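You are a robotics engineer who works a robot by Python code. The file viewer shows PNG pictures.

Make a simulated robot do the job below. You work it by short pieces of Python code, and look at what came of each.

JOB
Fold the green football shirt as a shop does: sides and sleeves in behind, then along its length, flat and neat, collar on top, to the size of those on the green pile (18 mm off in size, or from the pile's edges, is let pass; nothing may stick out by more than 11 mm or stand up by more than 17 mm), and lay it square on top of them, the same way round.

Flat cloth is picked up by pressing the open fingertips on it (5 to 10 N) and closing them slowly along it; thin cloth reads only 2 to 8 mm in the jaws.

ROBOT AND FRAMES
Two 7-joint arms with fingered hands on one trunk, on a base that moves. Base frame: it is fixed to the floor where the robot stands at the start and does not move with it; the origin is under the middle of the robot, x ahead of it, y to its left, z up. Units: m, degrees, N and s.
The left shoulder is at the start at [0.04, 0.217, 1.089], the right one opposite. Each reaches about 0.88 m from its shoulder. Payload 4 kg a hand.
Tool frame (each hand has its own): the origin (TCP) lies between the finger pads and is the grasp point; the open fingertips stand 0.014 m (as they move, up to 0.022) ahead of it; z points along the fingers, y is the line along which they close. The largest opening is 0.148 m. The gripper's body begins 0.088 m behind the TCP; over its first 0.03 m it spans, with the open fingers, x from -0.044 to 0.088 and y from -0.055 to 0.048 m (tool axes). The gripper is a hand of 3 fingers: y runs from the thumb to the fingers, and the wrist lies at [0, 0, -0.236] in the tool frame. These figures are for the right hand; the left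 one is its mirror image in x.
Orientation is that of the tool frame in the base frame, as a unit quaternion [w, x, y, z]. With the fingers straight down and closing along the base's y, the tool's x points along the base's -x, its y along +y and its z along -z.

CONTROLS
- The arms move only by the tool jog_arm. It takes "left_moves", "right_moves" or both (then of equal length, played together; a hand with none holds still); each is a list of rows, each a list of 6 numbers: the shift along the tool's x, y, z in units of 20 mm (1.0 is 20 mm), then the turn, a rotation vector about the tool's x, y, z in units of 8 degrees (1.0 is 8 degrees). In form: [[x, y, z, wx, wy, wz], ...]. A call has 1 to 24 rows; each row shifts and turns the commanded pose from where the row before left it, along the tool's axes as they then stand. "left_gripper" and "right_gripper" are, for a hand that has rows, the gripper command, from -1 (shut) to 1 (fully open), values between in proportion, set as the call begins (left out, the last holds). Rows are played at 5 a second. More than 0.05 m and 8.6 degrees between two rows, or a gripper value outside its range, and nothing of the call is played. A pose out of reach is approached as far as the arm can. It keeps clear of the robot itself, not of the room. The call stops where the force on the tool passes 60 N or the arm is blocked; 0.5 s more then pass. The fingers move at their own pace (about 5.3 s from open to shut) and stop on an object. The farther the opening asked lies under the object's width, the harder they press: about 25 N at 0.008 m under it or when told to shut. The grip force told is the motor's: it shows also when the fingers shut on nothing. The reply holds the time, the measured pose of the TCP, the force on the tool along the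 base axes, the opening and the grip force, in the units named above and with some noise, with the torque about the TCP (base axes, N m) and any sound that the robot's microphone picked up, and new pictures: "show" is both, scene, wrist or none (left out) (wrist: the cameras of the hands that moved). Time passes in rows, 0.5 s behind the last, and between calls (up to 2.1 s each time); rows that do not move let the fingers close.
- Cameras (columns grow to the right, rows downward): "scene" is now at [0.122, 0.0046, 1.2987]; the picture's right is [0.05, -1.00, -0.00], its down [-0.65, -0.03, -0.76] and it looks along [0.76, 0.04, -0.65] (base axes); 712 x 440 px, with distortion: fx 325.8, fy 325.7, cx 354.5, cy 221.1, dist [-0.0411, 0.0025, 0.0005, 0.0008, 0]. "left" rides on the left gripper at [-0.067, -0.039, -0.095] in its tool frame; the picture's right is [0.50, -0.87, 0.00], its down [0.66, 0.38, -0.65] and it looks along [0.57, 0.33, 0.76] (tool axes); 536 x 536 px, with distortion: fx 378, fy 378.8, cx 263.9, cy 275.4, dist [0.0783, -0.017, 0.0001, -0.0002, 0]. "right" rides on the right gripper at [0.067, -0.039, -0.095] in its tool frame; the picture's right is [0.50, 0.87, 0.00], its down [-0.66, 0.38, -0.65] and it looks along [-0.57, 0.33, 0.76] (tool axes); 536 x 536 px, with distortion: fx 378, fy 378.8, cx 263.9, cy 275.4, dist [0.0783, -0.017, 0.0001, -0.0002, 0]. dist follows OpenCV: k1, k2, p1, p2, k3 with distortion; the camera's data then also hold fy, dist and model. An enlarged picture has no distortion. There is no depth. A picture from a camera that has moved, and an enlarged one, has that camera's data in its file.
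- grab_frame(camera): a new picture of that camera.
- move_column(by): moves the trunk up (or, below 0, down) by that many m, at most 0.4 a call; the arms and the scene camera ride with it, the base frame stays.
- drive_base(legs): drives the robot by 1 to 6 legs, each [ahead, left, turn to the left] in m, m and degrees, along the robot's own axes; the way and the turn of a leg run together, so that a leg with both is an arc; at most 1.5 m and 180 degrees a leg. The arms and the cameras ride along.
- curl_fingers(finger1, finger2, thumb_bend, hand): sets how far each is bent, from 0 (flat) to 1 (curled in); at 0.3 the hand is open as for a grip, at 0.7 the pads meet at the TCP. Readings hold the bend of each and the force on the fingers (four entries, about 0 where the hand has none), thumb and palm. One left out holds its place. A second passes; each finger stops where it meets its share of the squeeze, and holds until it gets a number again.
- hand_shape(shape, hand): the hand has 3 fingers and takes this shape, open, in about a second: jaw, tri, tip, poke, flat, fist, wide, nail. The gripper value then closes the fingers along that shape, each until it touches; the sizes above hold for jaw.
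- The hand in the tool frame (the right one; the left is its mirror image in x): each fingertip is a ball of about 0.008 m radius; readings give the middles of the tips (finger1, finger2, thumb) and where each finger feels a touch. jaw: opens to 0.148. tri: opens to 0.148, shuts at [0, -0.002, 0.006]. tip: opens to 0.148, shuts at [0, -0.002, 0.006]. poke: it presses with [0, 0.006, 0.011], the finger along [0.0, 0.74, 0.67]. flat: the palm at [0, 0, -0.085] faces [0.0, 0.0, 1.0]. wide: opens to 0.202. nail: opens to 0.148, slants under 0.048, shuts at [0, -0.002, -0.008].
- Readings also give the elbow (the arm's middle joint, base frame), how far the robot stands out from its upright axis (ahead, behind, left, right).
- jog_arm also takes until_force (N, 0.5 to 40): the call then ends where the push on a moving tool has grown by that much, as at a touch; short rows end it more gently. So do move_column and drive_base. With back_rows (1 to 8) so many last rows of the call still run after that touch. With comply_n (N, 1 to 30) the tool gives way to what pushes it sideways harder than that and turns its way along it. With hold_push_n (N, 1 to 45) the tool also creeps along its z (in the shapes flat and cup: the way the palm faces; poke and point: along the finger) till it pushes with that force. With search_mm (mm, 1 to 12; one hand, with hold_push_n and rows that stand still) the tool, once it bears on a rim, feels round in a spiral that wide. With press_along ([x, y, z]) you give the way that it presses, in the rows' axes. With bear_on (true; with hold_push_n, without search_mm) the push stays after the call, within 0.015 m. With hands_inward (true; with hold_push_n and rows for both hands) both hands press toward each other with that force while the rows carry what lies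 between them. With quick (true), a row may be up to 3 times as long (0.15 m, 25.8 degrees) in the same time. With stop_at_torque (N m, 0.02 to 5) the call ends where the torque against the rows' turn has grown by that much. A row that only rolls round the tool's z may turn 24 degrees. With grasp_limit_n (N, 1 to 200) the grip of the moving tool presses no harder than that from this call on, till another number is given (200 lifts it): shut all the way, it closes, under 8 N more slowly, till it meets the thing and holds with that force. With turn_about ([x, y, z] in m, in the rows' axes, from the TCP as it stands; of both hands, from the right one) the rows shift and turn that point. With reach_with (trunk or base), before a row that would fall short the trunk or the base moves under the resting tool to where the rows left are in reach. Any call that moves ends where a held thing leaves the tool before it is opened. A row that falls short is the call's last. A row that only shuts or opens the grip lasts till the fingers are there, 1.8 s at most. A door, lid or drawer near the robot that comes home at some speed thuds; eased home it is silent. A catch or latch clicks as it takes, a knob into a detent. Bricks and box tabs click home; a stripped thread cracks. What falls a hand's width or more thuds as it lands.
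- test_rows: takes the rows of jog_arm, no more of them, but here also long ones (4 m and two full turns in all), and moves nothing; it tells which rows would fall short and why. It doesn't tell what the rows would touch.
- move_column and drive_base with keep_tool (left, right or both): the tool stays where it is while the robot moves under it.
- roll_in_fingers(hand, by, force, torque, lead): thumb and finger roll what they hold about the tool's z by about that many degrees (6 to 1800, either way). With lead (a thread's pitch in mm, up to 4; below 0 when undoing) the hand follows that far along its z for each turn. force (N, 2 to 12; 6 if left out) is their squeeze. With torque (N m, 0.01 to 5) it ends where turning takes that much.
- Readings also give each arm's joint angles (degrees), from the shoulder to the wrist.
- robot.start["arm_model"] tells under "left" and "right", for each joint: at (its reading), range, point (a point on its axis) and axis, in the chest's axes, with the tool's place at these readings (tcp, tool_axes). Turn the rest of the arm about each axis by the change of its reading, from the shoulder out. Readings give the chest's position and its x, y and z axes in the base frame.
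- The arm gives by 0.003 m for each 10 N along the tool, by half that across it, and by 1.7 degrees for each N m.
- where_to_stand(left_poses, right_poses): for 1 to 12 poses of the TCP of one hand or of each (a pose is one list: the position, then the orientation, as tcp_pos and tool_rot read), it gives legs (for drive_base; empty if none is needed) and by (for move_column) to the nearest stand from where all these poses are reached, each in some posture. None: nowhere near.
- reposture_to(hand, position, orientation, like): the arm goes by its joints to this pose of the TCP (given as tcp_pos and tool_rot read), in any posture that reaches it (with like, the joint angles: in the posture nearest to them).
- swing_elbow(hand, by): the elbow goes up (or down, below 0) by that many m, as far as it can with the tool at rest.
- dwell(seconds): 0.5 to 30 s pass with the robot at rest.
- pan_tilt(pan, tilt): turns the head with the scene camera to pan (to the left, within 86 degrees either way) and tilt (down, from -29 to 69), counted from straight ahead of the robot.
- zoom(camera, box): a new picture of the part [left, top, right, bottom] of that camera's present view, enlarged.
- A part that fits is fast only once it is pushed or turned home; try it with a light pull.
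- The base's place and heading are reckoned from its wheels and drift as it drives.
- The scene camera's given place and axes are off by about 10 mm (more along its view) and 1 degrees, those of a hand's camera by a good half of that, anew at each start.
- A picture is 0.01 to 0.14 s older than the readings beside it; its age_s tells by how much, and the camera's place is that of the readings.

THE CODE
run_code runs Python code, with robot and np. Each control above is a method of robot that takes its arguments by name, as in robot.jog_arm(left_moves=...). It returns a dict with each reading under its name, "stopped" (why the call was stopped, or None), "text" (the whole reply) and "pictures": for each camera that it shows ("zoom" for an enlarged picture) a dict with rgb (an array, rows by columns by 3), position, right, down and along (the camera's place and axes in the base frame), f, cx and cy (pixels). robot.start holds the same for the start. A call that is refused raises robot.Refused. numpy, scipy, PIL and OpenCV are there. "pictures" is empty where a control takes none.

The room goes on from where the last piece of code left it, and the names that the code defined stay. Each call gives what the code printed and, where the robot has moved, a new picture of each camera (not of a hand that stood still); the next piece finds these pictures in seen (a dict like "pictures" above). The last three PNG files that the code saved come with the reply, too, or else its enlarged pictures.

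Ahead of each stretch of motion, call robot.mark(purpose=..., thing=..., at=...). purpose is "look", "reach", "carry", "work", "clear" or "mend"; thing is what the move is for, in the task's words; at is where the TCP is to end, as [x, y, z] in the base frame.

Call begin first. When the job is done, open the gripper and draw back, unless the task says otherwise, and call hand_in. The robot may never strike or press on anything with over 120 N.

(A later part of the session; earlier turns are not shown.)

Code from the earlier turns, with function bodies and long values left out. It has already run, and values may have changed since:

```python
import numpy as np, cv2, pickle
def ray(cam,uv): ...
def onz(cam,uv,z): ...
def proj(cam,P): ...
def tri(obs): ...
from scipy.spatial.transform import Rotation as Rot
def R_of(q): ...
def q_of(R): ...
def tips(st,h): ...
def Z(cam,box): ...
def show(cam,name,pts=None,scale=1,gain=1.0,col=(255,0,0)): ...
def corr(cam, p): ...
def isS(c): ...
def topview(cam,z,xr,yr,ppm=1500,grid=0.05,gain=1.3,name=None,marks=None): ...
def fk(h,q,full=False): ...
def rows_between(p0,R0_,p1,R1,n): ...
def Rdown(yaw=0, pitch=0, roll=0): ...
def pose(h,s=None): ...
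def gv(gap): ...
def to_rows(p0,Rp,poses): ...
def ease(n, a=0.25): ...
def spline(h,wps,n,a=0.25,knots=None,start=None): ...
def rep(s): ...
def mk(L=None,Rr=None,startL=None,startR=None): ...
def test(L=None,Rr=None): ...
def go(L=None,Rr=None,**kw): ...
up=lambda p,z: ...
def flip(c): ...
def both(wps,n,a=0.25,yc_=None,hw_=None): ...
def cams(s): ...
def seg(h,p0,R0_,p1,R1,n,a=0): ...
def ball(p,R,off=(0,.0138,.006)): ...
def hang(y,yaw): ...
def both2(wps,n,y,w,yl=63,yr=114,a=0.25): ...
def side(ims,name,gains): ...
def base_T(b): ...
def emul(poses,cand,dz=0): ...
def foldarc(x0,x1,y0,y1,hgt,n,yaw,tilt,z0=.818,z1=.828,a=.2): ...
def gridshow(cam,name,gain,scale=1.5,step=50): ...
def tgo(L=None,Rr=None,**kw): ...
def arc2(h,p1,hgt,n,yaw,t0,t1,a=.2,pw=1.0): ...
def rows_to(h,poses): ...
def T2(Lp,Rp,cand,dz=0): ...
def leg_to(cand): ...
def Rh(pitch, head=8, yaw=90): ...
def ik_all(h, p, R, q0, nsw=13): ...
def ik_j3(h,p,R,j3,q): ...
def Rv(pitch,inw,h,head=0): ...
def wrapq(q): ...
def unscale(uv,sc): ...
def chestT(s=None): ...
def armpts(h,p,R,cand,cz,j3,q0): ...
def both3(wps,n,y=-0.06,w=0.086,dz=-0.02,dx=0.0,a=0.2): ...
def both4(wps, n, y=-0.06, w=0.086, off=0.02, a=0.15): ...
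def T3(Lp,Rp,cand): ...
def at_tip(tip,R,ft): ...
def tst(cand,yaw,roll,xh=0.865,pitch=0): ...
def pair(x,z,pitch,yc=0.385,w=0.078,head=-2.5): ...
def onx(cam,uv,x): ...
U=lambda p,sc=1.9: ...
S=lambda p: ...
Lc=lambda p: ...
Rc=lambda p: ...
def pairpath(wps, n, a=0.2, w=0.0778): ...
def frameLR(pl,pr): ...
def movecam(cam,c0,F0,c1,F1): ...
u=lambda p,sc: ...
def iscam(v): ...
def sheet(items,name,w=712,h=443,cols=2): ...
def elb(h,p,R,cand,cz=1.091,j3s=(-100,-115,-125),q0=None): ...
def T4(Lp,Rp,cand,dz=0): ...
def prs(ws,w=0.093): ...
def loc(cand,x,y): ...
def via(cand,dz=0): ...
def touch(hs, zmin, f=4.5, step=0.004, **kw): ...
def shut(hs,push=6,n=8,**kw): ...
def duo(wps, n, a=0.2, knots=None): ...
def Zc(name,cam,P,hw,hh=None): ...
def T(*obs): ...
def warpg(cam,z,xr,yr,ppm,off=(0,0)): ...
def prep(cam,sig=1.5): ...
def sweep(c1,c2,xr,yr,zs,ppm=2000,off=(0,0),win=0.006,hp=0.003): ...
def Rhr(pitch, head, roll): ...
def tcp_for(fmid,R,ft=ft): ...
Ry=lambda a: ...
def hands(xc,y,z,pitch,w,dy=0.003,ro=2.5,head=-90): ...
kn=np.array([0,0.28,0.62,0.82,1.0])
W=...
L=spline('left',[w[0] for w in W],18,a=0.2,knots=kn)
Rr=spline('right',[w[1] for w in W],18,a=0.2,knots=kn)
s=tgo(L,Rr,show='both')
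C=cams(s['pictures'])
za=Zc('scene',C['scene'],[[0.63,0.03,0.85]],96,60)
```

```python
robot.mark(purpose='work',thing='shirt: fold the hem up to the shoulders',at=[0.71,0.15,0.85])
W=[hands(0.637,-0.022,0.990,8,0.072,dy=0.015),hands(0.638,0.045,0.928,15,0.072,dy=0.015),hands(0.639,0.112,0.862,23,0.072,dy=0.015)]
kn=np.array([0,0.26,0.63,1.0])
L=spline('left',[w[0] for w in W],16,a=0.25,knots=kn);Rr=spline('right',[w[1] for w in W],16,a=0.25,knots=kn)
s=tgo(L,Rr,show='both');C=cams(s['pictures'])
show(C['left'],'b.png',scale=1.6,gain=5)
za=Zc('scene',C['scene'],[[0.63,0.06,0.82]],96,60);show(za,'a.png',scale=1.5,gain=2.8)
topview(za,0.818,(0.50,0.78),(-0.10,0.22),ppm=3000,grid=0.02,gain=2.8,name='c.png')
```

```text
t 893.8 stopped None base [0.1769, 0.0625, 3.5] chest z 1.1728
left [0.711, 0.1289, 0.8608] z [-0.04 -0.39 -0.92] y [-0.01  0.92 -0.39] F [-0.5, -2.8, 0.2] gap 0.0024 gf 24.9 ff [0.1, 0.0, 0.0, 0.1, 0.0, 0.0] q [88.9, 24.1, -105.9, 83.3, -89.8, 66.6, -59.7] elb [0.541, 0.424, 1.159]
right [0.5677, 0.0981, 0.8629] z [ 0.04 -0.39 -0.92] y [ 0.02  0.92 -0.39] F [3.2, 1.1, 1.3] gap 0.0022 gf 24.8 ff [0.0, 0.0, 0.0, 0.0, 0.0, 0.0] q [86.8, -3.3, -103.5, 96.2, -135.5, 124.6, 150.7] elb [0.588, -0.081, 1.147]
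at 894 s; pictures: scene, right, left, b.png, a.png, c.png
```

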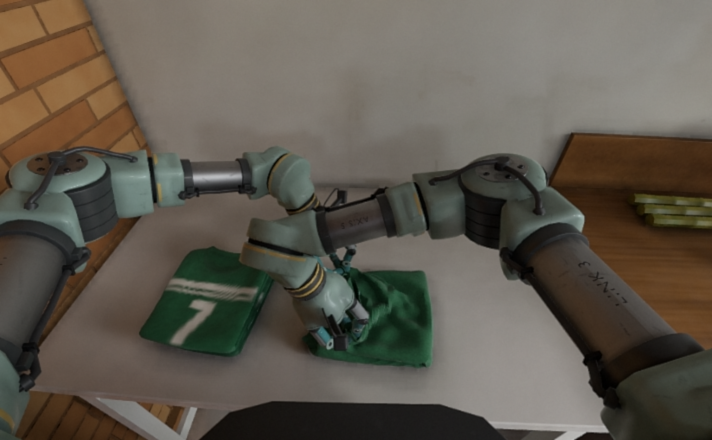

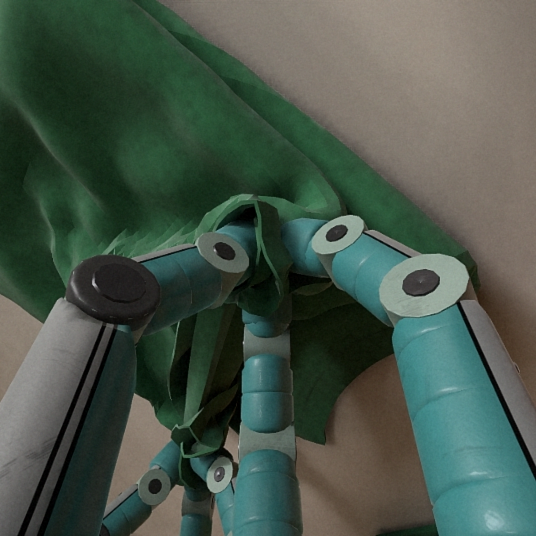

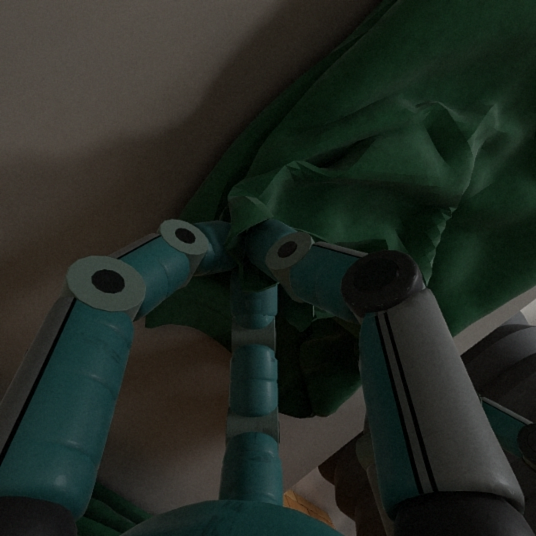

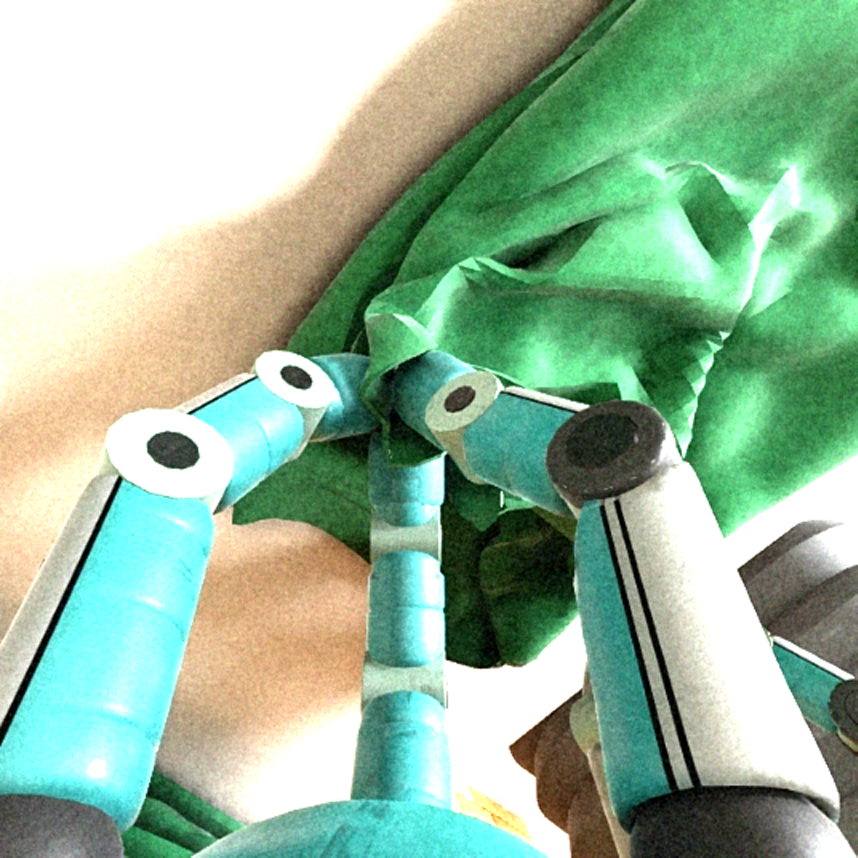

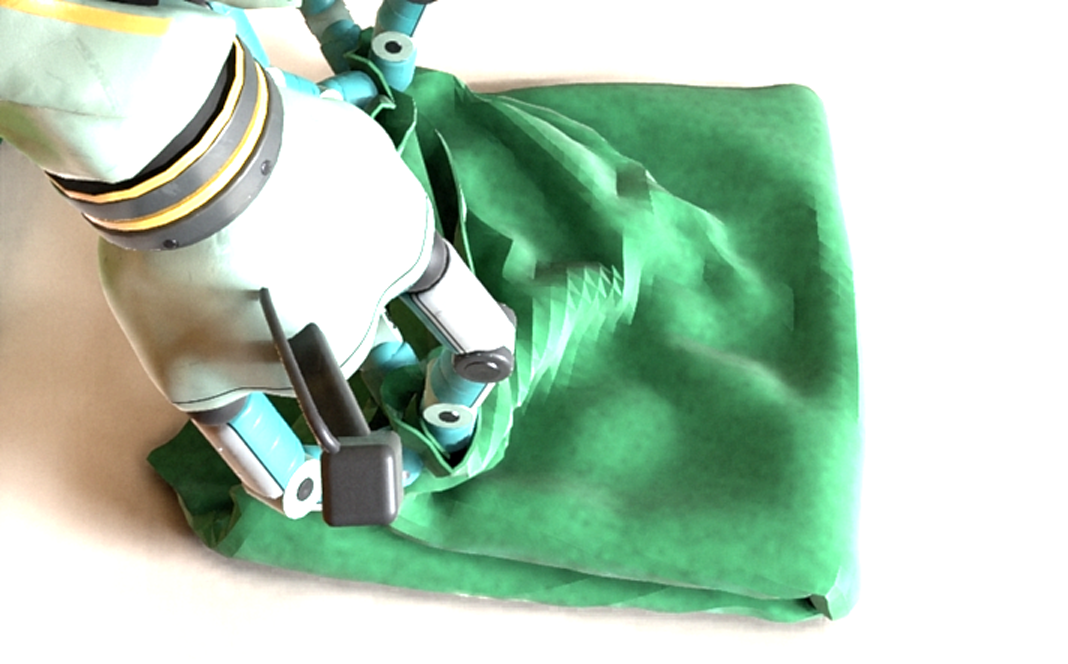

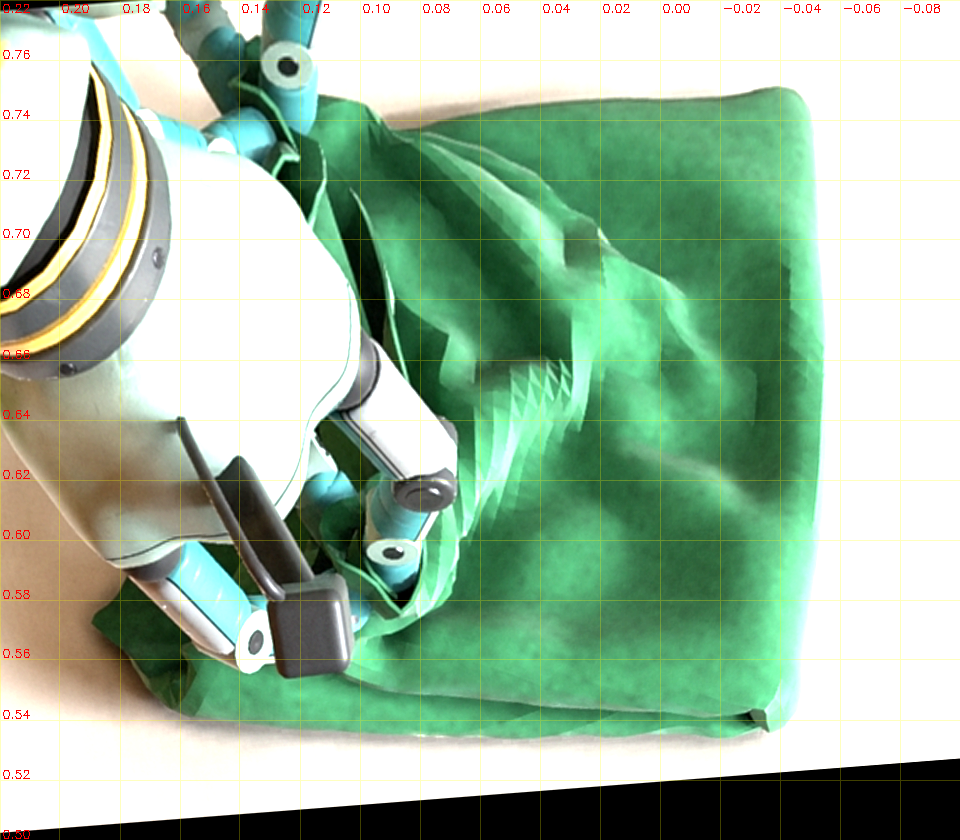

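```python
W=[hands(0.639,0.137,0.838,27,0.072,dy=0.014)]
s=tgo(spline('left',[w[0] for w in W],5),spline('right',[w[1] for w in W],5))
robot.mark(purpose='clear',thing='hem of the shirt',at=[0.71,0.17,0.93])
W=[hands(0.639,0.150,0.838,24,0.072,dy=0.014)]
L=spline('left',[w[0] for w in W],5,a=0);Rr=spline('right',[w[1] for w in W],5,a=0)
W=[hands(0.639,0.172,0.842,16,0.073,dy=0.012),hands(0.639,0.185,0.875,12,0.074,dy=0.008),hands(0.639,0.175,0.94,8,0.076,dy=0.003)]
L+=spline('left',[w[0] for w in W],11,a=0.15,start=L[-1]);Rr+=spline('right',[w[1] for w in W],11,a=0.15,start=Rr[-1])
s=tgo(L,Rr,left_gripper=gv(0.034),right_gripper=gv(0.034),show='both');C=cams(s['pictures'])
show(C['left'],'b.png',scale=1.6,gain=5);show(C['right'],'c.png',scale=1.6,gain=2.6)
za=Zc('scene',C['scene'],[[0.63,0.06,0.82]],96,60);show(za,'a.png',scale=1.5,gain=2.8)
```

```text
t 895.4 stopped None base [0.1769, 0.0625, 3.5] chest z 1.1728
left [0.7103, 0.1512, 0.8387] z [-0.04 -0.45 -0.89] y [-0.03  0.89 -0.45] F [-0.7, -2.9, 0.4] gap 0.0024 gf 25.0 ff [0.1, 0.0, 0.1, 0.0, 0.1, 0.1] q [84.7, 28.4, -104.2, 83.0, -88.1, 63.4, -64.0] elb [0.528, 0.448, 1.135]
right [0.5668, 0.1234, 0.8379] z [ 0.04 -0.45 -0.89] y [ 0.02  0.89 -0.45] F [2.7, 0.3, 1.4] gap 0.0022 gf 25.3 ff [0.0, 0.0, 0.0, 0.0, 0.1, 0.1] q [84.7, -10.1, -107.2, 86.3, -135.4, 124.8, 148.3] elb [0.576, -0.039, 1.132]
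t 899.9 stopped None base [0.1769, 0.0625, 3.5] chest z 1.1721
left [0.7161, 0.1765, 0.9393] z [-0.04 -0.14 -0.99] y [-0.01  0.99 -0.14] F [1.4, -0.8, 0.1] gap 0.034 gf 0.1 ff [0.1, 0.1, 0.1, 0.0, 0.0, 0.0] q [103.6, 21.8, -112.8, 84.0, -91.4, 81.7, -61.3] elb [0.539, 0.4109, 1.244]
right [0.5629, 0.1711, 0.9391] z [ 0.04 -0.14 -0.99] y [ 0.    0.99 -0.14] F [0.5, 0.7, 0.1] gap 0.0327 gf 0.0 ff [0.0, 0.0, 0.1, 0.0, 0.0, 0.1] q [90.3, -4.1, -89.9, 96.8, -132.0, 121.8, 152.3] elb [0.588, -0.074, 1.175]
at 900 s; pictures: scene, right, left, b.png, c.png, a.png
```

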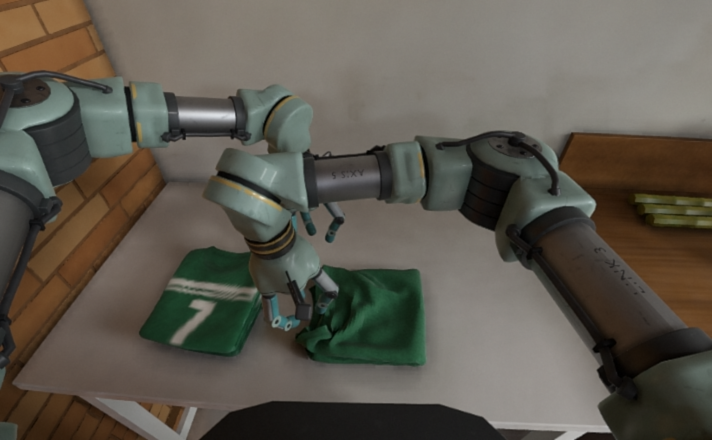

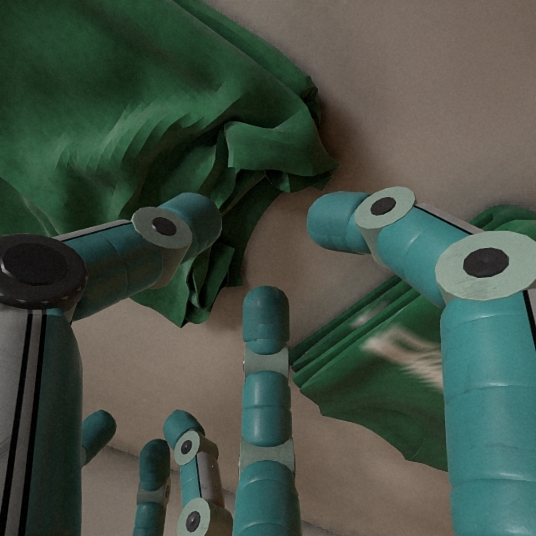

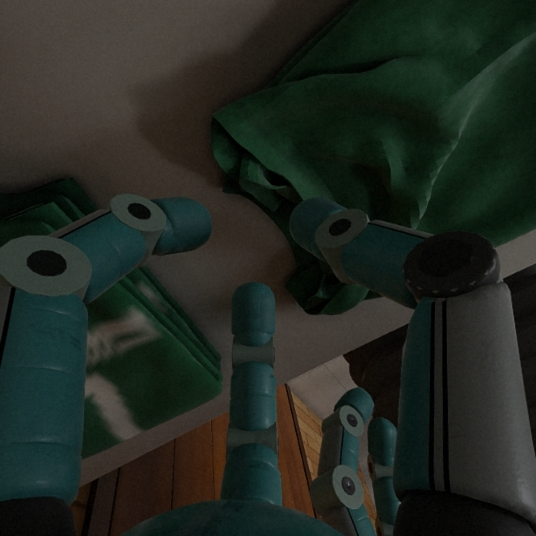

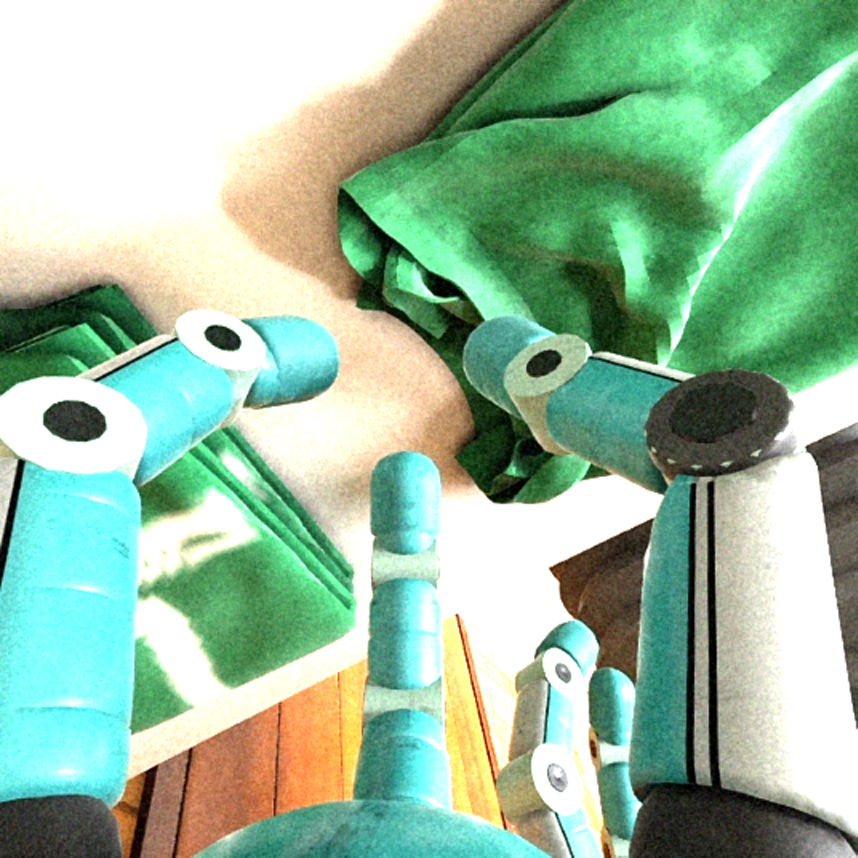

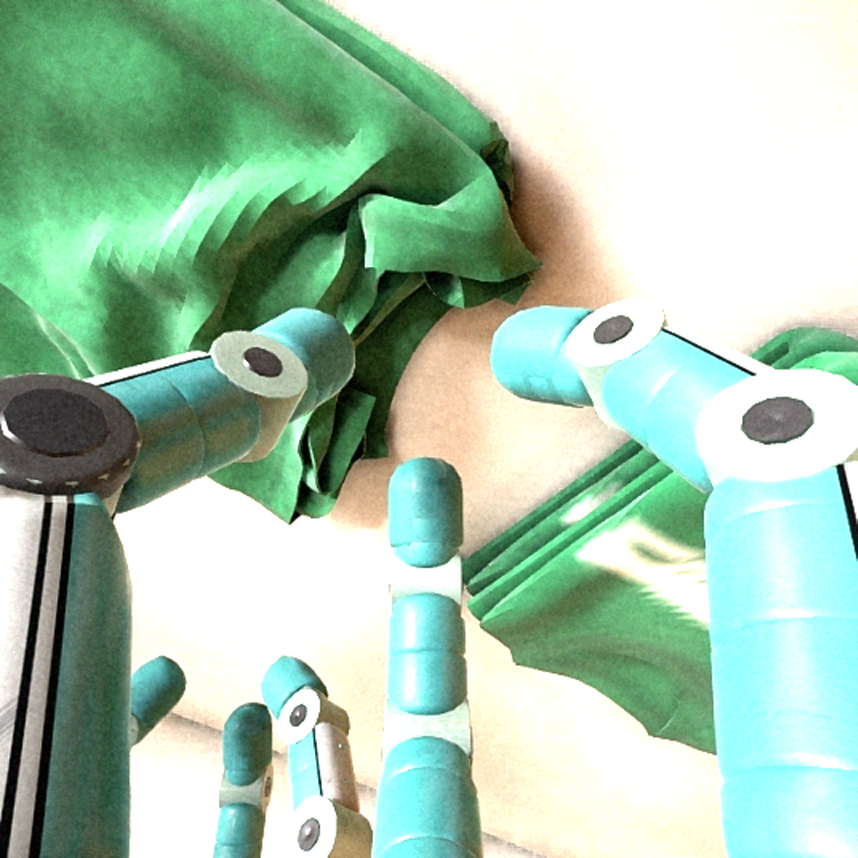

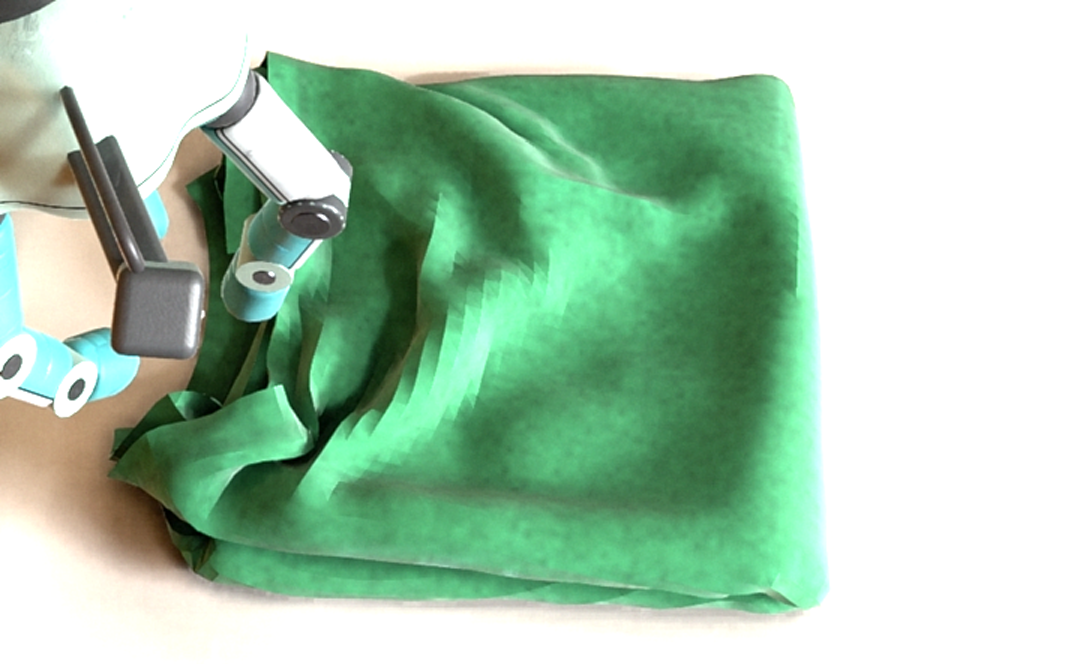

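```python
topview(za,0.822,(0.50,0.78),(-0.10,0.22),ppm=3000,grid=0.02,gain=2.6,name='a.png')
zb=Zc('left',C['left'],[[0.68,0.15,0.82]],140);show(zb,'b.png',scale=1.6,gain=5)
zc_=Zc('right',C['right'],[[0.59,0.15,0.82]],140);show(zc_,'c.png',scale=1.6,gain=2.6)
```

```text
at 900 s; pictures: a.png, b.png, c.png
```

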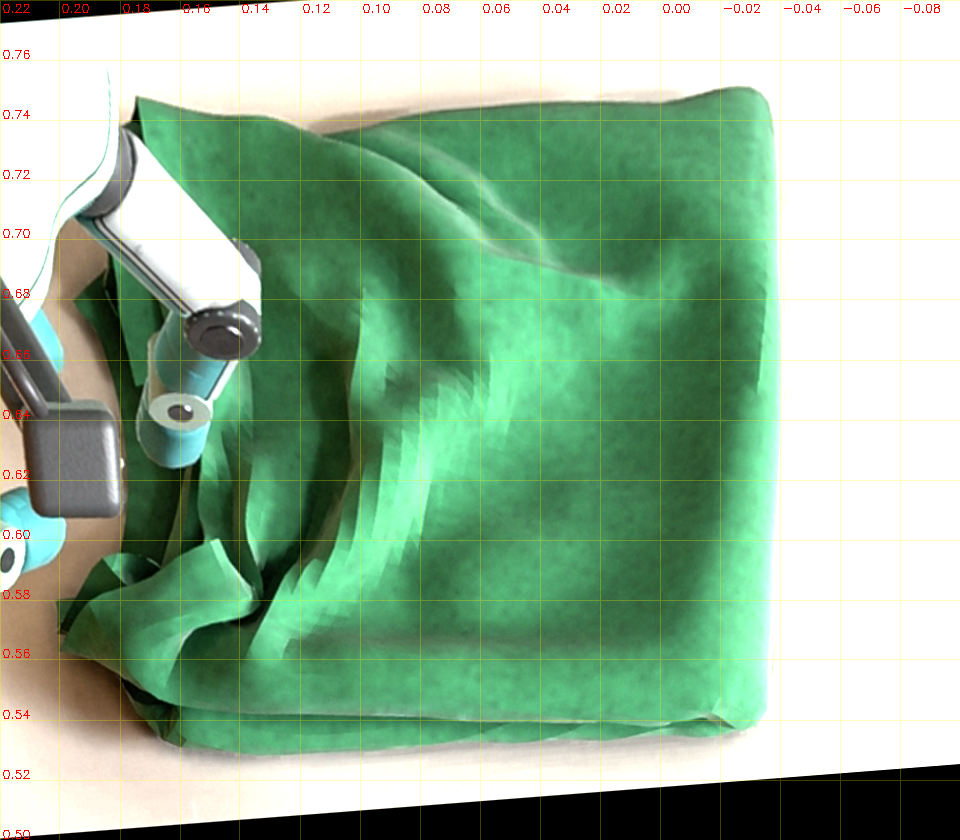

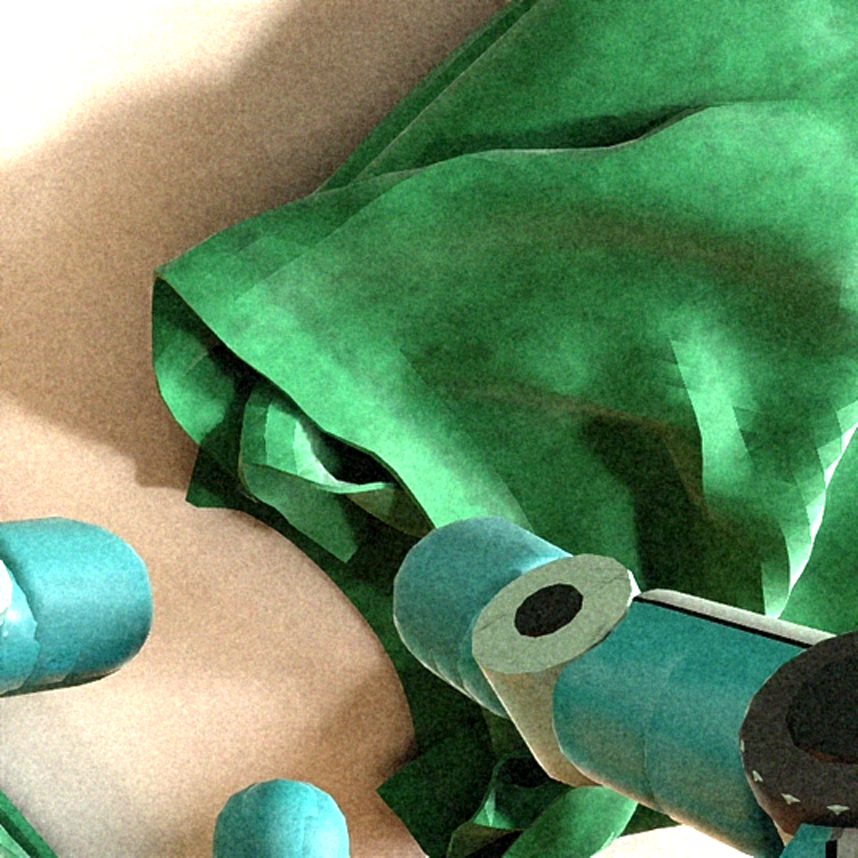

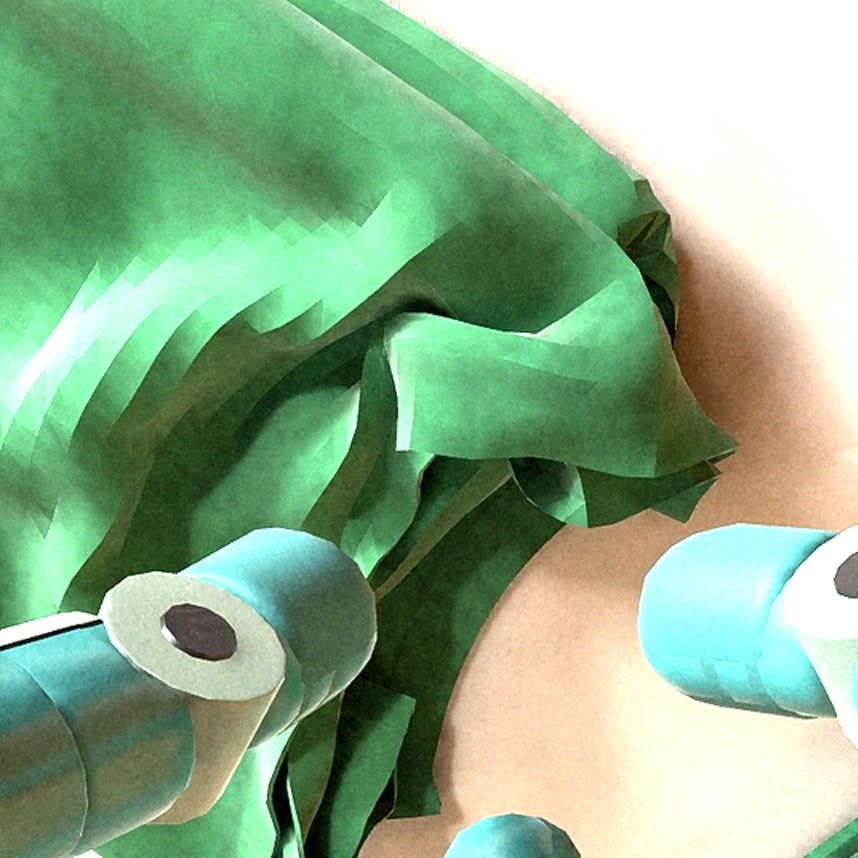

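```python
for a_,b_ in [((270,54),(160,270)),((440,195),(675,345)),((228,252),(352,560)),((188,186),(188,503))]: T(('a',a_),('b',b_))
for a_,c_ in [((283,386),(400,450)),((110,474),(738,448)),((115,432),(686,521)),((312,447),(395,320)),((172,393),(590,526)),((228,252),(415,700)),((188,186),(440,815)),((370,412),(255,330))]: T(('a',a_),('c',c_))
def hmap(c1,c2,xr,yr,step=0.012,zs=np.arange(0.80,0.872,0.002),ds=np.arange(-0.005,0.0051,0.001),thr=0.45,win=0.005):
    prep(c1);prep(c2,1.2)
    P=np.array([np.mean(xr),np.mean(yr),0.82])
    e=(P-c1['position'])[:2]/(P-c1['position'])[2]-(P-c2['position'])[:2]/(P-c2['position'])[2];n=np.array([-e[1],e[0]])/np.linalg.norm(e)
    best=[]
    for d in ds:
        Hh,Sc=sweep(c1,c2,xr,yr,zs,ppm=1200,off=n*d,win=win);best.append((round(float(Sc[Sc>-1].mean()),3),round(float(d),4)))
    d=max(best)[1];print('best',max(best),'disp/height',np.linalg.norm(e).round(2))
    Hh,Sc=sweep(c1,c2,xr,yr,zs,ppm=2000,off=n*d,win=win);k=int(step*2000)
    print('  y  ',' '.join('%4d'%round(1000*(yr[1]-j/2000)) for j in range(k//2,Hh.shape[1],k)))
    for i in range(k//2,Hh.shape[0],k): print('%.3f'%(xr[1]-i/2000),' '.join(('%4d'%round((Hh[i,j]-0.802)*1000) if Sc[i,j]>thr else '   .') for j in range(k//2,Hh.shape[1],k)))
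    return Hh,Sc
_=hmap(za,C['right'],(0.53,0.75),(-0.04,0.20))
_=hmap(za,C['left'],(0.53,0.75),(-0.04,0.20))
```

```text
(('a', (270, 54)), ('b', (160, 270))) [0.7361 0.1737 0.8346] [[-5.1, -0.6], [9.3, -7.7]]
(('a', (440, 195)), ('b', (675, 345))) [0.6745 0.1016 0.8324] [[-6.5, 1.1], [11.0, -8.6]]
(('a', (228, 252)), ('b', (352, 560))) [0.6579 0.1777 0.8128] [[-2.5, -0.4], [3.3, -2.5]]
(('a', (188, 186)), ('b', (188, 503))) [0.6882 0.1994 0.8103] [[-3.7, -0.8], [5.3, -4.0]]
(('a', (283, 386)), ('c', (400, 450))) [0.5995 0.1473 0.8204] [[-1.2, 2.2], [-3.2, 2.3]]
(('a', (110, 474)), ('c', (738, 448))) [0.5567 0.1971 0.8369] [[-2.5, -1.1], [-3.1, -3.5]]
(('a', (115, 432)), ('c', (686, 521))) [0.5795 0.2021 0.821 ] [[-1.7, -1.0], [-1.9, -2.6]]
(('a', (312, 447)), ('c', (395, 320))) [0.5778 0.1349 0.8201] [[-2.3, 2.7], [-5.3, 2.5]]
(('a', (172, 393)), ('c', (590, 526))) [0.5744 0.1787 0.8579] [[-3.9, -0.0], [-6.3, -3.0]]
(('a', (228, 252)), ('c', (415, 700))) [0.6787 0.1826 0.7813] [[-0.5, -0.6], [-0.3, -0.9]]
(('a', (188, 186)), ('c', (440, 815))) [0.6943 0.2009 0.8012] [[-2.8, -0.3], [-3.4, -2.0]]
(('a', (370, 412)), ('c', (255, 330))) [0.5882 0.115  0.8292] [[-0.2, 0.6], [-0.8, 0.7]]
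best (0.557, -0.002) disp/height 0.33
  y    194  182  170  158  146  134  122  110   98   86   74   62   50   38   26   14    2  -10  -22  -34
0.744    4    .   32   30   30   32   42    .    .    .    0    4    .    .    .    .    .    .    .    .
0.732   30   34   32   30   30   32    .    .    .    .    .    .    0    .    .    .    .    .    .    .
0.720   36   44    .   20   32   36    .    .    .   26    .    .    2   -2    .    .    .    .    .    .
0.708    0   52   46   28    .    .    .    .    .   30    .   26   22   20    .    .    .    .    .    .
0.696   12   -2   60   62    .    .    .    .    .    .    .   28    .   20    .   -2    .    .    .    .
0.684   -2   -2    6    .    .    .    .    .    .   14   32   30    .    .    .   -2    .    .    .    .
0.672   -2   -2    .    .    .    .    .    .   24   20   32   30   26   40    .    .    .    .    .    .
0.660   10    8    .    .    .    .    .    .   26   22   24   28   26   14    .    .    .    .    .    .
0.648   24    .    .    .    .    .    .   14   26   24   26   24   24   10    8    .    .    .    .    .
0.636   68    .    .   -2   -2    .    0    8   26   30   28   12   10   10    8    .    .    .    .    .
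0.624    .    .   -2   -2    4    8    2   10    .   28   12   10   10   10   10    .    .    .    .    .
0.612    .    .    .    4   10   12    2    .   26    8   10   10   12   14   12    .    .    .    .    .
0.600    4    .    .   12   12    8   10   22   24   10   10   14   14   16   14    .    .    .    .    .
0.588   16   24   22   22   16   12   16   22   10   10   12   14   16   16   18    .    .    .    .    .
0.576   14   28   28   30   24   20   20   14   14   14   14   16   30   28    .    .    .    .    .    .
0.564   18   22   32   16   26   26   20   22   24   22   22   46    .    .    .    .    .    .    .    .
0.552   18   24   26   20   22   26   26   26   28   30    .    .    .    .    .    .    .    .    .    .
0.540   -2   -2    2    2   -2   18   18   18    .    .    .    .    .    .    .    .    .    .    .    .
best (0.424, -0.005) disp/height 1.36
  y    194  182  170  158  146  134  122  110   98   86   74   62   50   38   26   14    2  -10  -22  -34
0.744    .    .   28   26   26   24   20   20   60    .    .    .    .    .    .    .    .    .    .    .
0.732    .    .    .   26   26   64   30    .   44    4    .    .    .    .    .    .    .    .    .    .
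0.720   12    .    .    .   44    .   40    .   28    .    2    0    .    .    .    .    .    .    .    .
0.708    .    .    0   28    .    .    .    .   40   36   36    0   16    .    .    .    .    .    .    .
0.696    4   66    .   14   38    .    .    .   44   48   34   36    .    .    6    .    .    .    .    .
0.684   -2    .    .   18   44    .   28   28   36   44    .    .    .    .   10   10    .    .    .    .
0.672   -2    .    .    .   34   60    .   30   26   26    .    .    .    .    .   16    .    .    .    .
0.660   -2    0    .    .    6    6    .   32   26   22   28    .    .    .    .    .    .    .    .    .
0.648    .    .    .    .   62   14   20   26   26   28   30    .    .   38    .    .    .    .    .    .
0.636    .   26   36    .   24    .   10   10    .   46    .    .    .    .    .    .    .    .    .    .
0.624    .    6   10    .    .   16    8   14    .    .   56    .    .   10    .    .    .    .    .    .
0.612    .    2    .    .    .    .    6    .   26    .   54    .    .    .    .    .    .    .    .    .
0.600   24    .    .   -2    .   68    .    .    .   14   12    .    .    .    .    .    .    .    .    .
0.588    0    .    .    .    .    .   44    .    .   14   14    .   18    .    .    .    .    .    .    .
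0.576    .   20   20    .   50    0    .    .    .    .    2    .   52    .    .    .    .    .    .    .
0.564   66    .    .    .   66    .    .   68    .    .    4    4    .   22    .    .    .    .    .    .
0.552   16    .    .    .   58    .   62    .    .   38   46   58    .   34    .    .    .    .    .    .
0.540    4    .   10   46   58    .    .    .    .    .    .    .    .   16    .    .    .    .    .    .
at 900 s; pictures: none, as the robot has not moved
```

```python
za2=Zc('scene',C['scene'],[[0.58,0.16,0.825]],40,25);show(za2,'a.png',scale=1.5,gain=3.0)
zc2=Zc('right',C['right'],[[0.58,0.165,0.825]],75);show(zc2,'c.png',scale=1.6,gain=2.8)
zb2=Zc('left',C['left'],[[0.58,0.17,0.825]],60);show(zb2,'b.png',scale=1.6,gain=6)
```

```text
at 900 s; pictures: a.png, c.png, b.png
```

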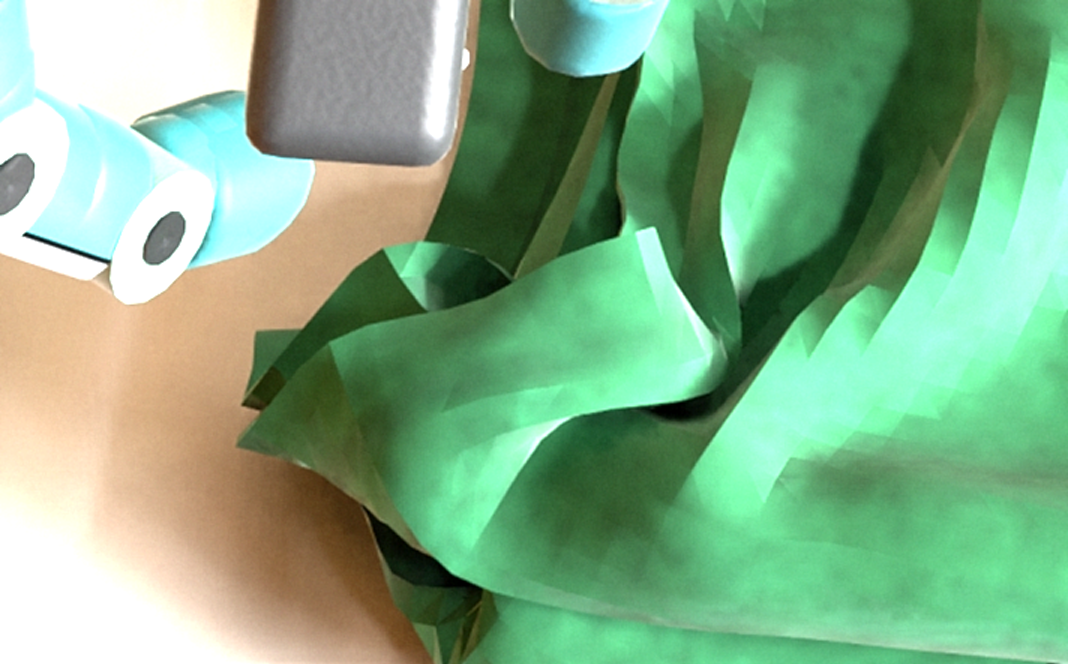

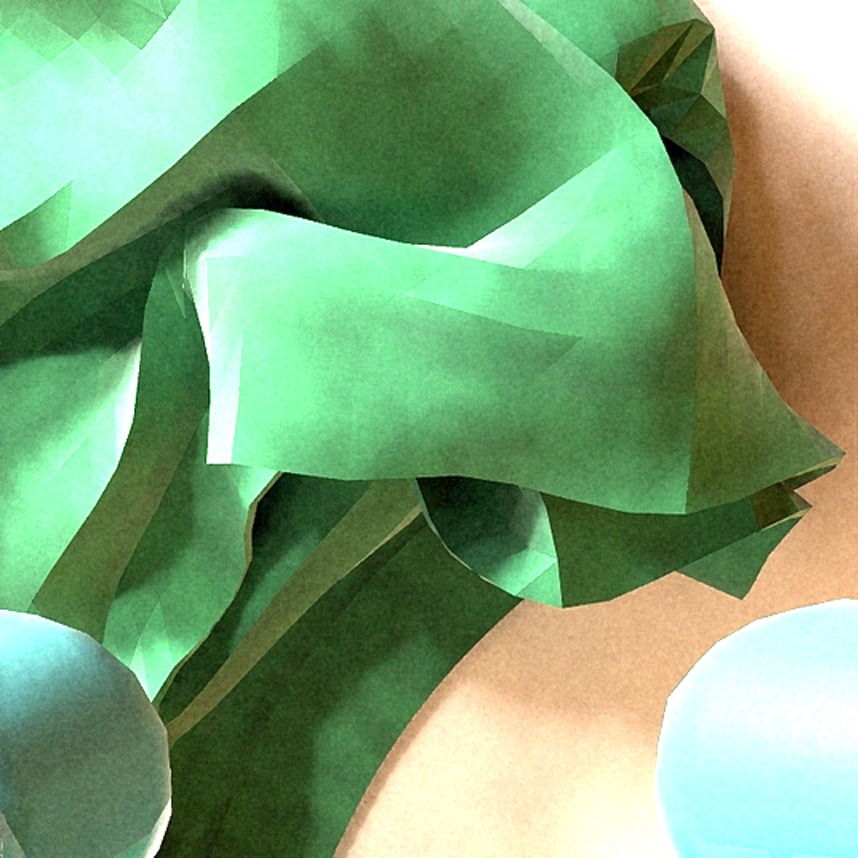

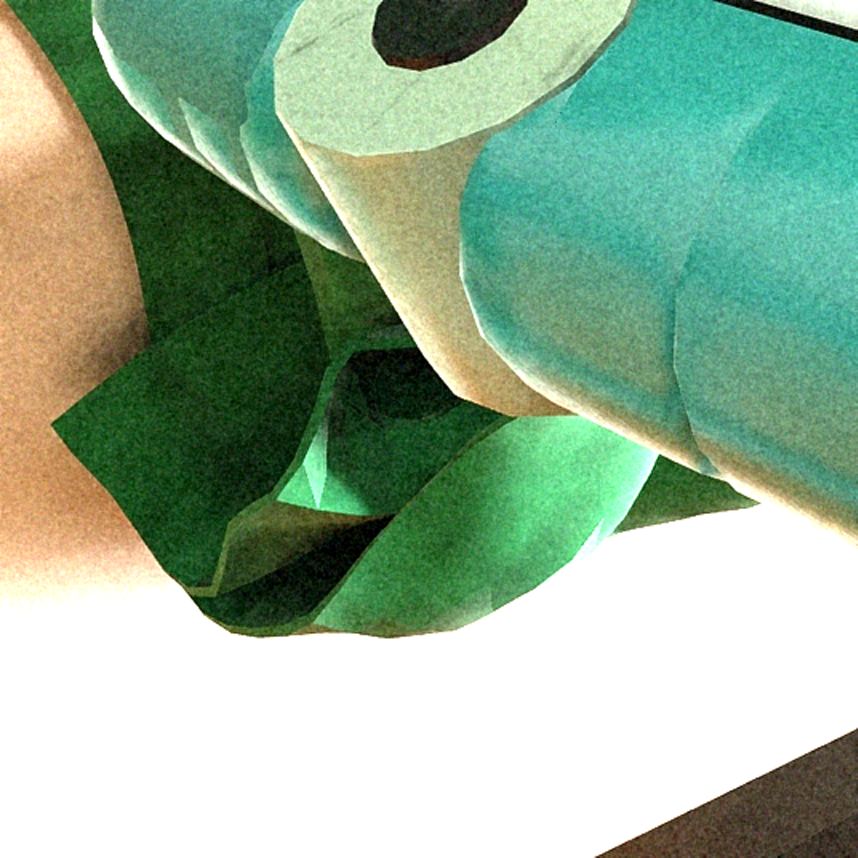

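```python
def H2(c,z,pitch,head,w,ro=0):
    # both hands about centre c, line across at 'head'
    Rz=Rot.from_euler('z',head,degrees=True).as_matrix();uu=Rz@np.array([0,1.,0]);cc=np.array([c[0],c[1],z])
    Rx=lambda a:Rot.from_euler('x',a,degrees=True).as_matrix()
    return (cc+w*uu,Rz@Rx(-ro)@Rh(pitch,0)),(cc-w*uu,Rz@Rx(ro)@Rh(pitch,0))
w=0.075
Ws=[H2((0.631,0.184),0.82,10,-90,w),H2((0.631,0.148),0.82,21,-90,w),H2((0.631,0.12),0.92,10,-90,w),H2((0.63,0.11),1.04,0,-88,w),H2((0.61,0.20),1.07,0,-65,w),H2((0.575,0.31),1.07,0,-32,w),H2((0.535,0.39),1.06,0,-3,w),H2((0.53,0.392),1.03,0,-2.5,w),H2((0.62,0.388),0.955,-3,-2.5,w),H2((0.715,0.384),0.87,-6,-2.5,w),H2((0.76,0.382),0.87,-6,-2.5,w)]
for cand in [(0.18,0.085,14),(0.18,0.10,14),(0.18,0.12,12),(0.175,0.10,18)]:
    print(cand,T4([q[0] for q in Ws],[q[1] for q in Ws],cand))
cand=(0.18,0.085,14)
for i in range(len(Ws)):
    print(i,'L',elb('left',*Ws[i][0],cand,cz=1.172,j3s=(-113,)),'R',elb('right',*Ws[i][1],cand,cz=1.172,j3s=(-100,)))
```

```text
(0.18, 0.085, 14) right hand would fall short: row 11 (row 11: the arm is stretched; short by 0.023 m and 0.0 degrees) | 
(0.18, 0.1, 14) right hand would fall short: row 11 (row 11: the arm is stretched; short by 0.009 m and 0.0 degrees) | 
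(0.18, 0.12, 12) every row is in reach | 
(0.175, 0.1, 18) left hand would fall short: row 11 (row 11: the arm is stretched; short by 0.012 m and 0.0 degrees) | 
0 L [(-113, np.float64(0.0), [0.52, 0.4, 1.15], [89.0, 6.0, -113.0, 71.0, -96.0, 71.0, -63.0])] R [(-100, np.float64(0.0), [0.62, -0.04, 1.1], [79.0, 7.0, -100.0, 101.0, -135.0, 110.0, 164.0])]
1 L [(-113, np.float64(0.0), [0.52, 0.41, 1.14], [87.0, 7.0, -113.0, 71.0, -84.0, 61.0, -66.0])] R [(-100, np.float64(0.0), [0.62, -0.04, 1.09], [78.0, 5.0, -100.0, 98.0, -141.0, 126.0, 155.0])]
2 L [(-113, np.float64(0.0), [0.52, 0.36, 1.23], [100.0, -1.0, -113.0, 71.0, -86.0, 76.0, -61.0])] R [(-100, np.float64(0.0), [0.63, -0.1, 1.2], [95.0, 16.0, -100.0, 116.0, -120.0, 109.0, 168.0])]
3 L [(-113, np.float64(0.0), [0.51, 0.3, 1.31], [114.0, -8.0, -113.0, 63.0, -85.0, 95.0, -68.0])] R [(-100, np.float64(0.0), [0.6, -0.16, 1.32], [115.0, 25.0, -100.0, 121.0, -98.0, 95.0, 165.0])]
4 L [(-113, np.float64(0.0), [0.47, 0.42, 1.34], [119.0, 10.0, -113.0, 80.0, -87.0, 96.0, -47.0])] R [(-100, np.float64(0.0), [0.59, -0.1, 1.35], [120.0, 15.0, -100.0, 112.0, -91.0, 94.0, 143.0])]
5 L [(-113, np.float64(0.0), [0.39, 0.54, 1.33], [121.0, 33.0, -113.0, 97.0, -96.0, 99.0, -19.0])] R [(-100, np.float64(0.0), [0.58, -0.03, 1.35], [119.0, 3.0, -100.0, 99.0, -90.0, 94.0, 108.0])]
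6 L [(-113, np.float64(0.0), [0.31, 0.62, 1.3], [123.0, 52.0, -113.0, 110.0, -103.0, 106.0, 3.0])] R [(-100, np.float64(0.0), [0.56, 0.04, 1.33], [117.0, -8.0, -100.0, 85.0, -91.0, 96.0, 76.0])]
7 L [(-113, np.float64(0.0), [0.3, 0.63, 1.28], [119.0, 54.0, -113.0, 113.0, -106.0, 103.0, 6.0])] R [(-100, np.float64(0.0), [0.57, 0.04, 1.31], [113.0, -9.0, -100.0, 87.0, -94.0, 94.0, 79.0])]
8 L [(-113, np.float64(0.0), [0.39, 0.58, 1.24], [106.0, 41.0, -113.0, 91.0, -106.0, 96.0, 1.0])] R [(-100, np.float64(0.0), [0.6, 0.04, 1.22], [98.0, -6.0, -100.0, 71.0, -106.0, 99.0, 62.0])]
9 L [(-113, np.float64(0.0), [0.48, 0.5, 1.17], [92.0, 22.0, -113.0, 54.0, -102.0, 95.0, -17.0])] R [(-100, np.float64(0.0), [0.58, 0.08, 1.14], [85.0, -14.0, -100.0, 32.0, -111.0, 102.0, 31.0])]
10 L [(-113, np.float64(0.0), [0.52, 0.4, 1.14], [86.0, 6.0, -113.0, 16.0, -102.0, 104.0, -40.0])] R [(-100, np.float64(0.084), [0.55, 0.12, 1.13], [84.0, -21.0, -100.0, 11.0, -110.0, 100.0, 17.0])]
at 900 s; pictures: scene
```

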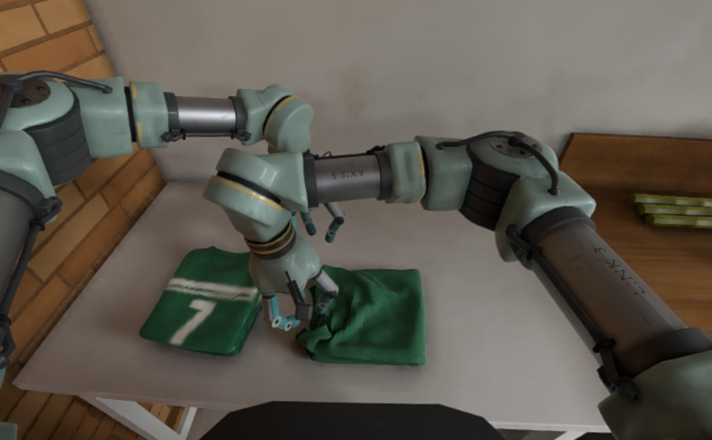

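```python
fs=C['scene']
print('table left edge',onz(fs,[(163,182),(14,385)],0.802).round(3))
def H3(c,z,pitch,head,w,lean=0,ro=0):
    Rz=Rot.from_euler('z',head,degrees=True).as_matrix();uu=Rz@np.array([0,1.,0]);cc=np.array([c[0],c[1],z])
    Rx=lambda a:Rot.from_euler('x',a,degrees=True).as_matrix()
    return (cc+w*uu,Rz@Rx(lean-ro)@Rh(pitch,0)),(cc-w*uu,Rz@Rx(lean+ro)@Rh(pitch,0))
for cand in [(0.18,0.085,14),(0.18,0.11,13),(0.17,0.10,16)]:
  for pt,ln in ((0,0),(-8,0),(0,8),(-8,8),(-12,10)):
    q=H3((0.532,0.392),1.035,pt,-2.5,w,ln)
    print(cand,pt,ln,[ (e[0],e[2]) for e in elb('left',*q[0],cand,cz=1.172,j3s=(-105,-115,-128))],elb('right',*q[1],cand,cz=1.172,j3s=(-100,))[0][1:])
```

```text
table left edge [[1.05  0.722 0.802]
 [0.444 0.685 0.802]]
(0.18, 0.085, 14) 0 0 [(-105, [0.31, 0.63, 1.26]), (-115, [0.3, 0.62, 1.29]), (-128, [0.3, 0.61, 1.32])] (np.float64(0.0), [0.57, 0.04, 1.31], [113.0, -8.0, -100.0, 86.0, -94.0, 95.0, 78.0])
(0.18, 0.085, 14) -8 0 [(-105, [0.33, 0.62, 1.27]), (-115, [0.33, 0.61, 1.29]), (-128, [0.33, 0.59, 1.33])] (np.float64(0.0), [0.58, 0.04, 1.3], [111.0, -7.0, -100.0, 81.0, -88.0, 96.0, 71.0])
(0.18, 0.085, 14) 0 8 [(-105, [0.32, 0.62, 1.27]), (-115, [0.32, 0.61, 1.3]), (-128, [0.32, 0.6, 1.33])] (np.float64(0.0), [0.58, 0.01, 1.32], [114.0, -3.0, -100.0, 94.0, -93.0, 83.0, 86.0])
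(0.18, 0.085, 14) -8 8 [(-105, [0.35, 0.61, 1.27]), (-115, [0.34, 0.6, 1.3]), (-128, [0.34, 0.58, 1.34])] (np.float64(0.0), [0.59, 0.01, 1.3], [111.0, -2.0, -100.0, 89.0, -86.0, 84.0, 78.0])
(0.18, 0.085, 14) -12 10 [(-105, [0.36, 0.6, 1.27]), (-115, [0.36, 0.59, 1.3]), (-128, [0.36, 0.57, 1.34])] (np.float64(0.0), [0.6, -0.0, 1.3], [110.0, -0.0, -100.0, 89.0, -82.0, 82.0, 75.0])
(0.18, 0.11, 13) 0 0 [(-105, [0.32, 0.65, 1.27]), (-115, [0.32, 0.64, 1.29]), (-128, [0.31, 0.63, 1.33])] (np.float64(0.0), [0.57, 0.05, 1.32], [114.0, -6.0, -100.0, 91.0, -94.0, 93.0, 80.0])
(0.18, 0.11, 13) -8 0 [(-105, [0.35, 0.64, 1.27]), (-115, [0.34, 0.63, 1.3]), (-128, [0.34, 0.61, 1.33])] (np.float64(0.0), [0.58, 0.04, 1.3], [112.0, -4.0, -100.0, 86.0, -88.0, 94.0, 73.0])
(0.18, 0.11, 13) 0 8 [(-105, [0.34, 0.64, 1.28]), (-115, [0.34, 0.63, 1.3]), (-128, [0.33, 0.61, 1.34])] (np.float64(0.0), [0.58, 0.02, 1.32], [114.0, -1.0, -100.0, 99.0, -93.0, 82.0, 87.0])
(0.18, 0.11, 13) -8 8 [(-105, [0.36, 0.62, 1.27]), (-115, [0.36, 0.61, 1.3]), (-128, [0.35, 0.6, 1.34])] (np.float64(0.0), [0.59, 0.01, 1.31], [112.0, 1.0, -100.0, 94.0, -86.0, 83.0, 79.0])
(0.18, 0.11, 13) -12 10 [(-105, [0.38, 0.61, 1.27]), (-115, [0.37, 0.6, 1.3]), (-128, [0.37, 0.59, 1.34])] (np.float64(0.0), [0.6, -0.0, 1.3], [111.0, 2.0, -100.0, 93.0, -82.0, 81.0, 76.0])
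(0.17, 0.1, 16) 0 0 [(-105, [0.31, 0.63, 1.27]), (-115, [0.31, 0.62, 1.3]), (-128, [0.3, 0.61, 1.34])] (np.float64(0.0), [0.57, 0.04, 1.31], [113.0, -4.0, -100.0, 90.0, -95.0, 95.0, 79.0])
(0.17, 0.1, 16) -8 0 [(-105, [0.33, 0.62, 1.27]), (-115, [0.33, 0.61, 1.3]), (-128, [0.33, 0.59, 1.34])] (np.float64(0.0), [0.58, 0.04, 1.3], [111.0, -2.0, -100.0, 85.0, -89.0, 96.0, 72.0])
(0.17, 0.1, 16) 0 8 [(-105, [0.33, 0.62, 1.28]), (-115, [0.32, 0.61, 1.31]), (-128, [0.32, 0.59, 1.35])] (np.float64(0.0), [0.59, 0.01, 1.31], [113.0, 1.0, -100.0, 98.0, -95.0, 84.0, 87.0])
(0.17, 0.1, 16) -8 8 [(-105, [0.35, 0.61, 1.28]), (-115, [0.34, 0.6, 1.31]), (-128, [0.34, 0.58, 1.34])] (np.float64(0.0), [0.59, 0.01, 1.3], [111.0, 3.0, -100.0, 93.0, -87.0, 84.0, 79.0])
(0.17, 0.1, 16) -12 10 [(-105, [0.36, 0.6, 1.28]), (-115, [0.36, 0.59, 1.3]), (-128, [0.36, 0.57, 1.34])] (np.float64(0.0), [0.6, -0.0, 1.29], [110.0, 4.0, -100.0, 92.0, -83.0, 82.0, 76.0])
at 900 s; pictures: none, as the robot has not moved
```

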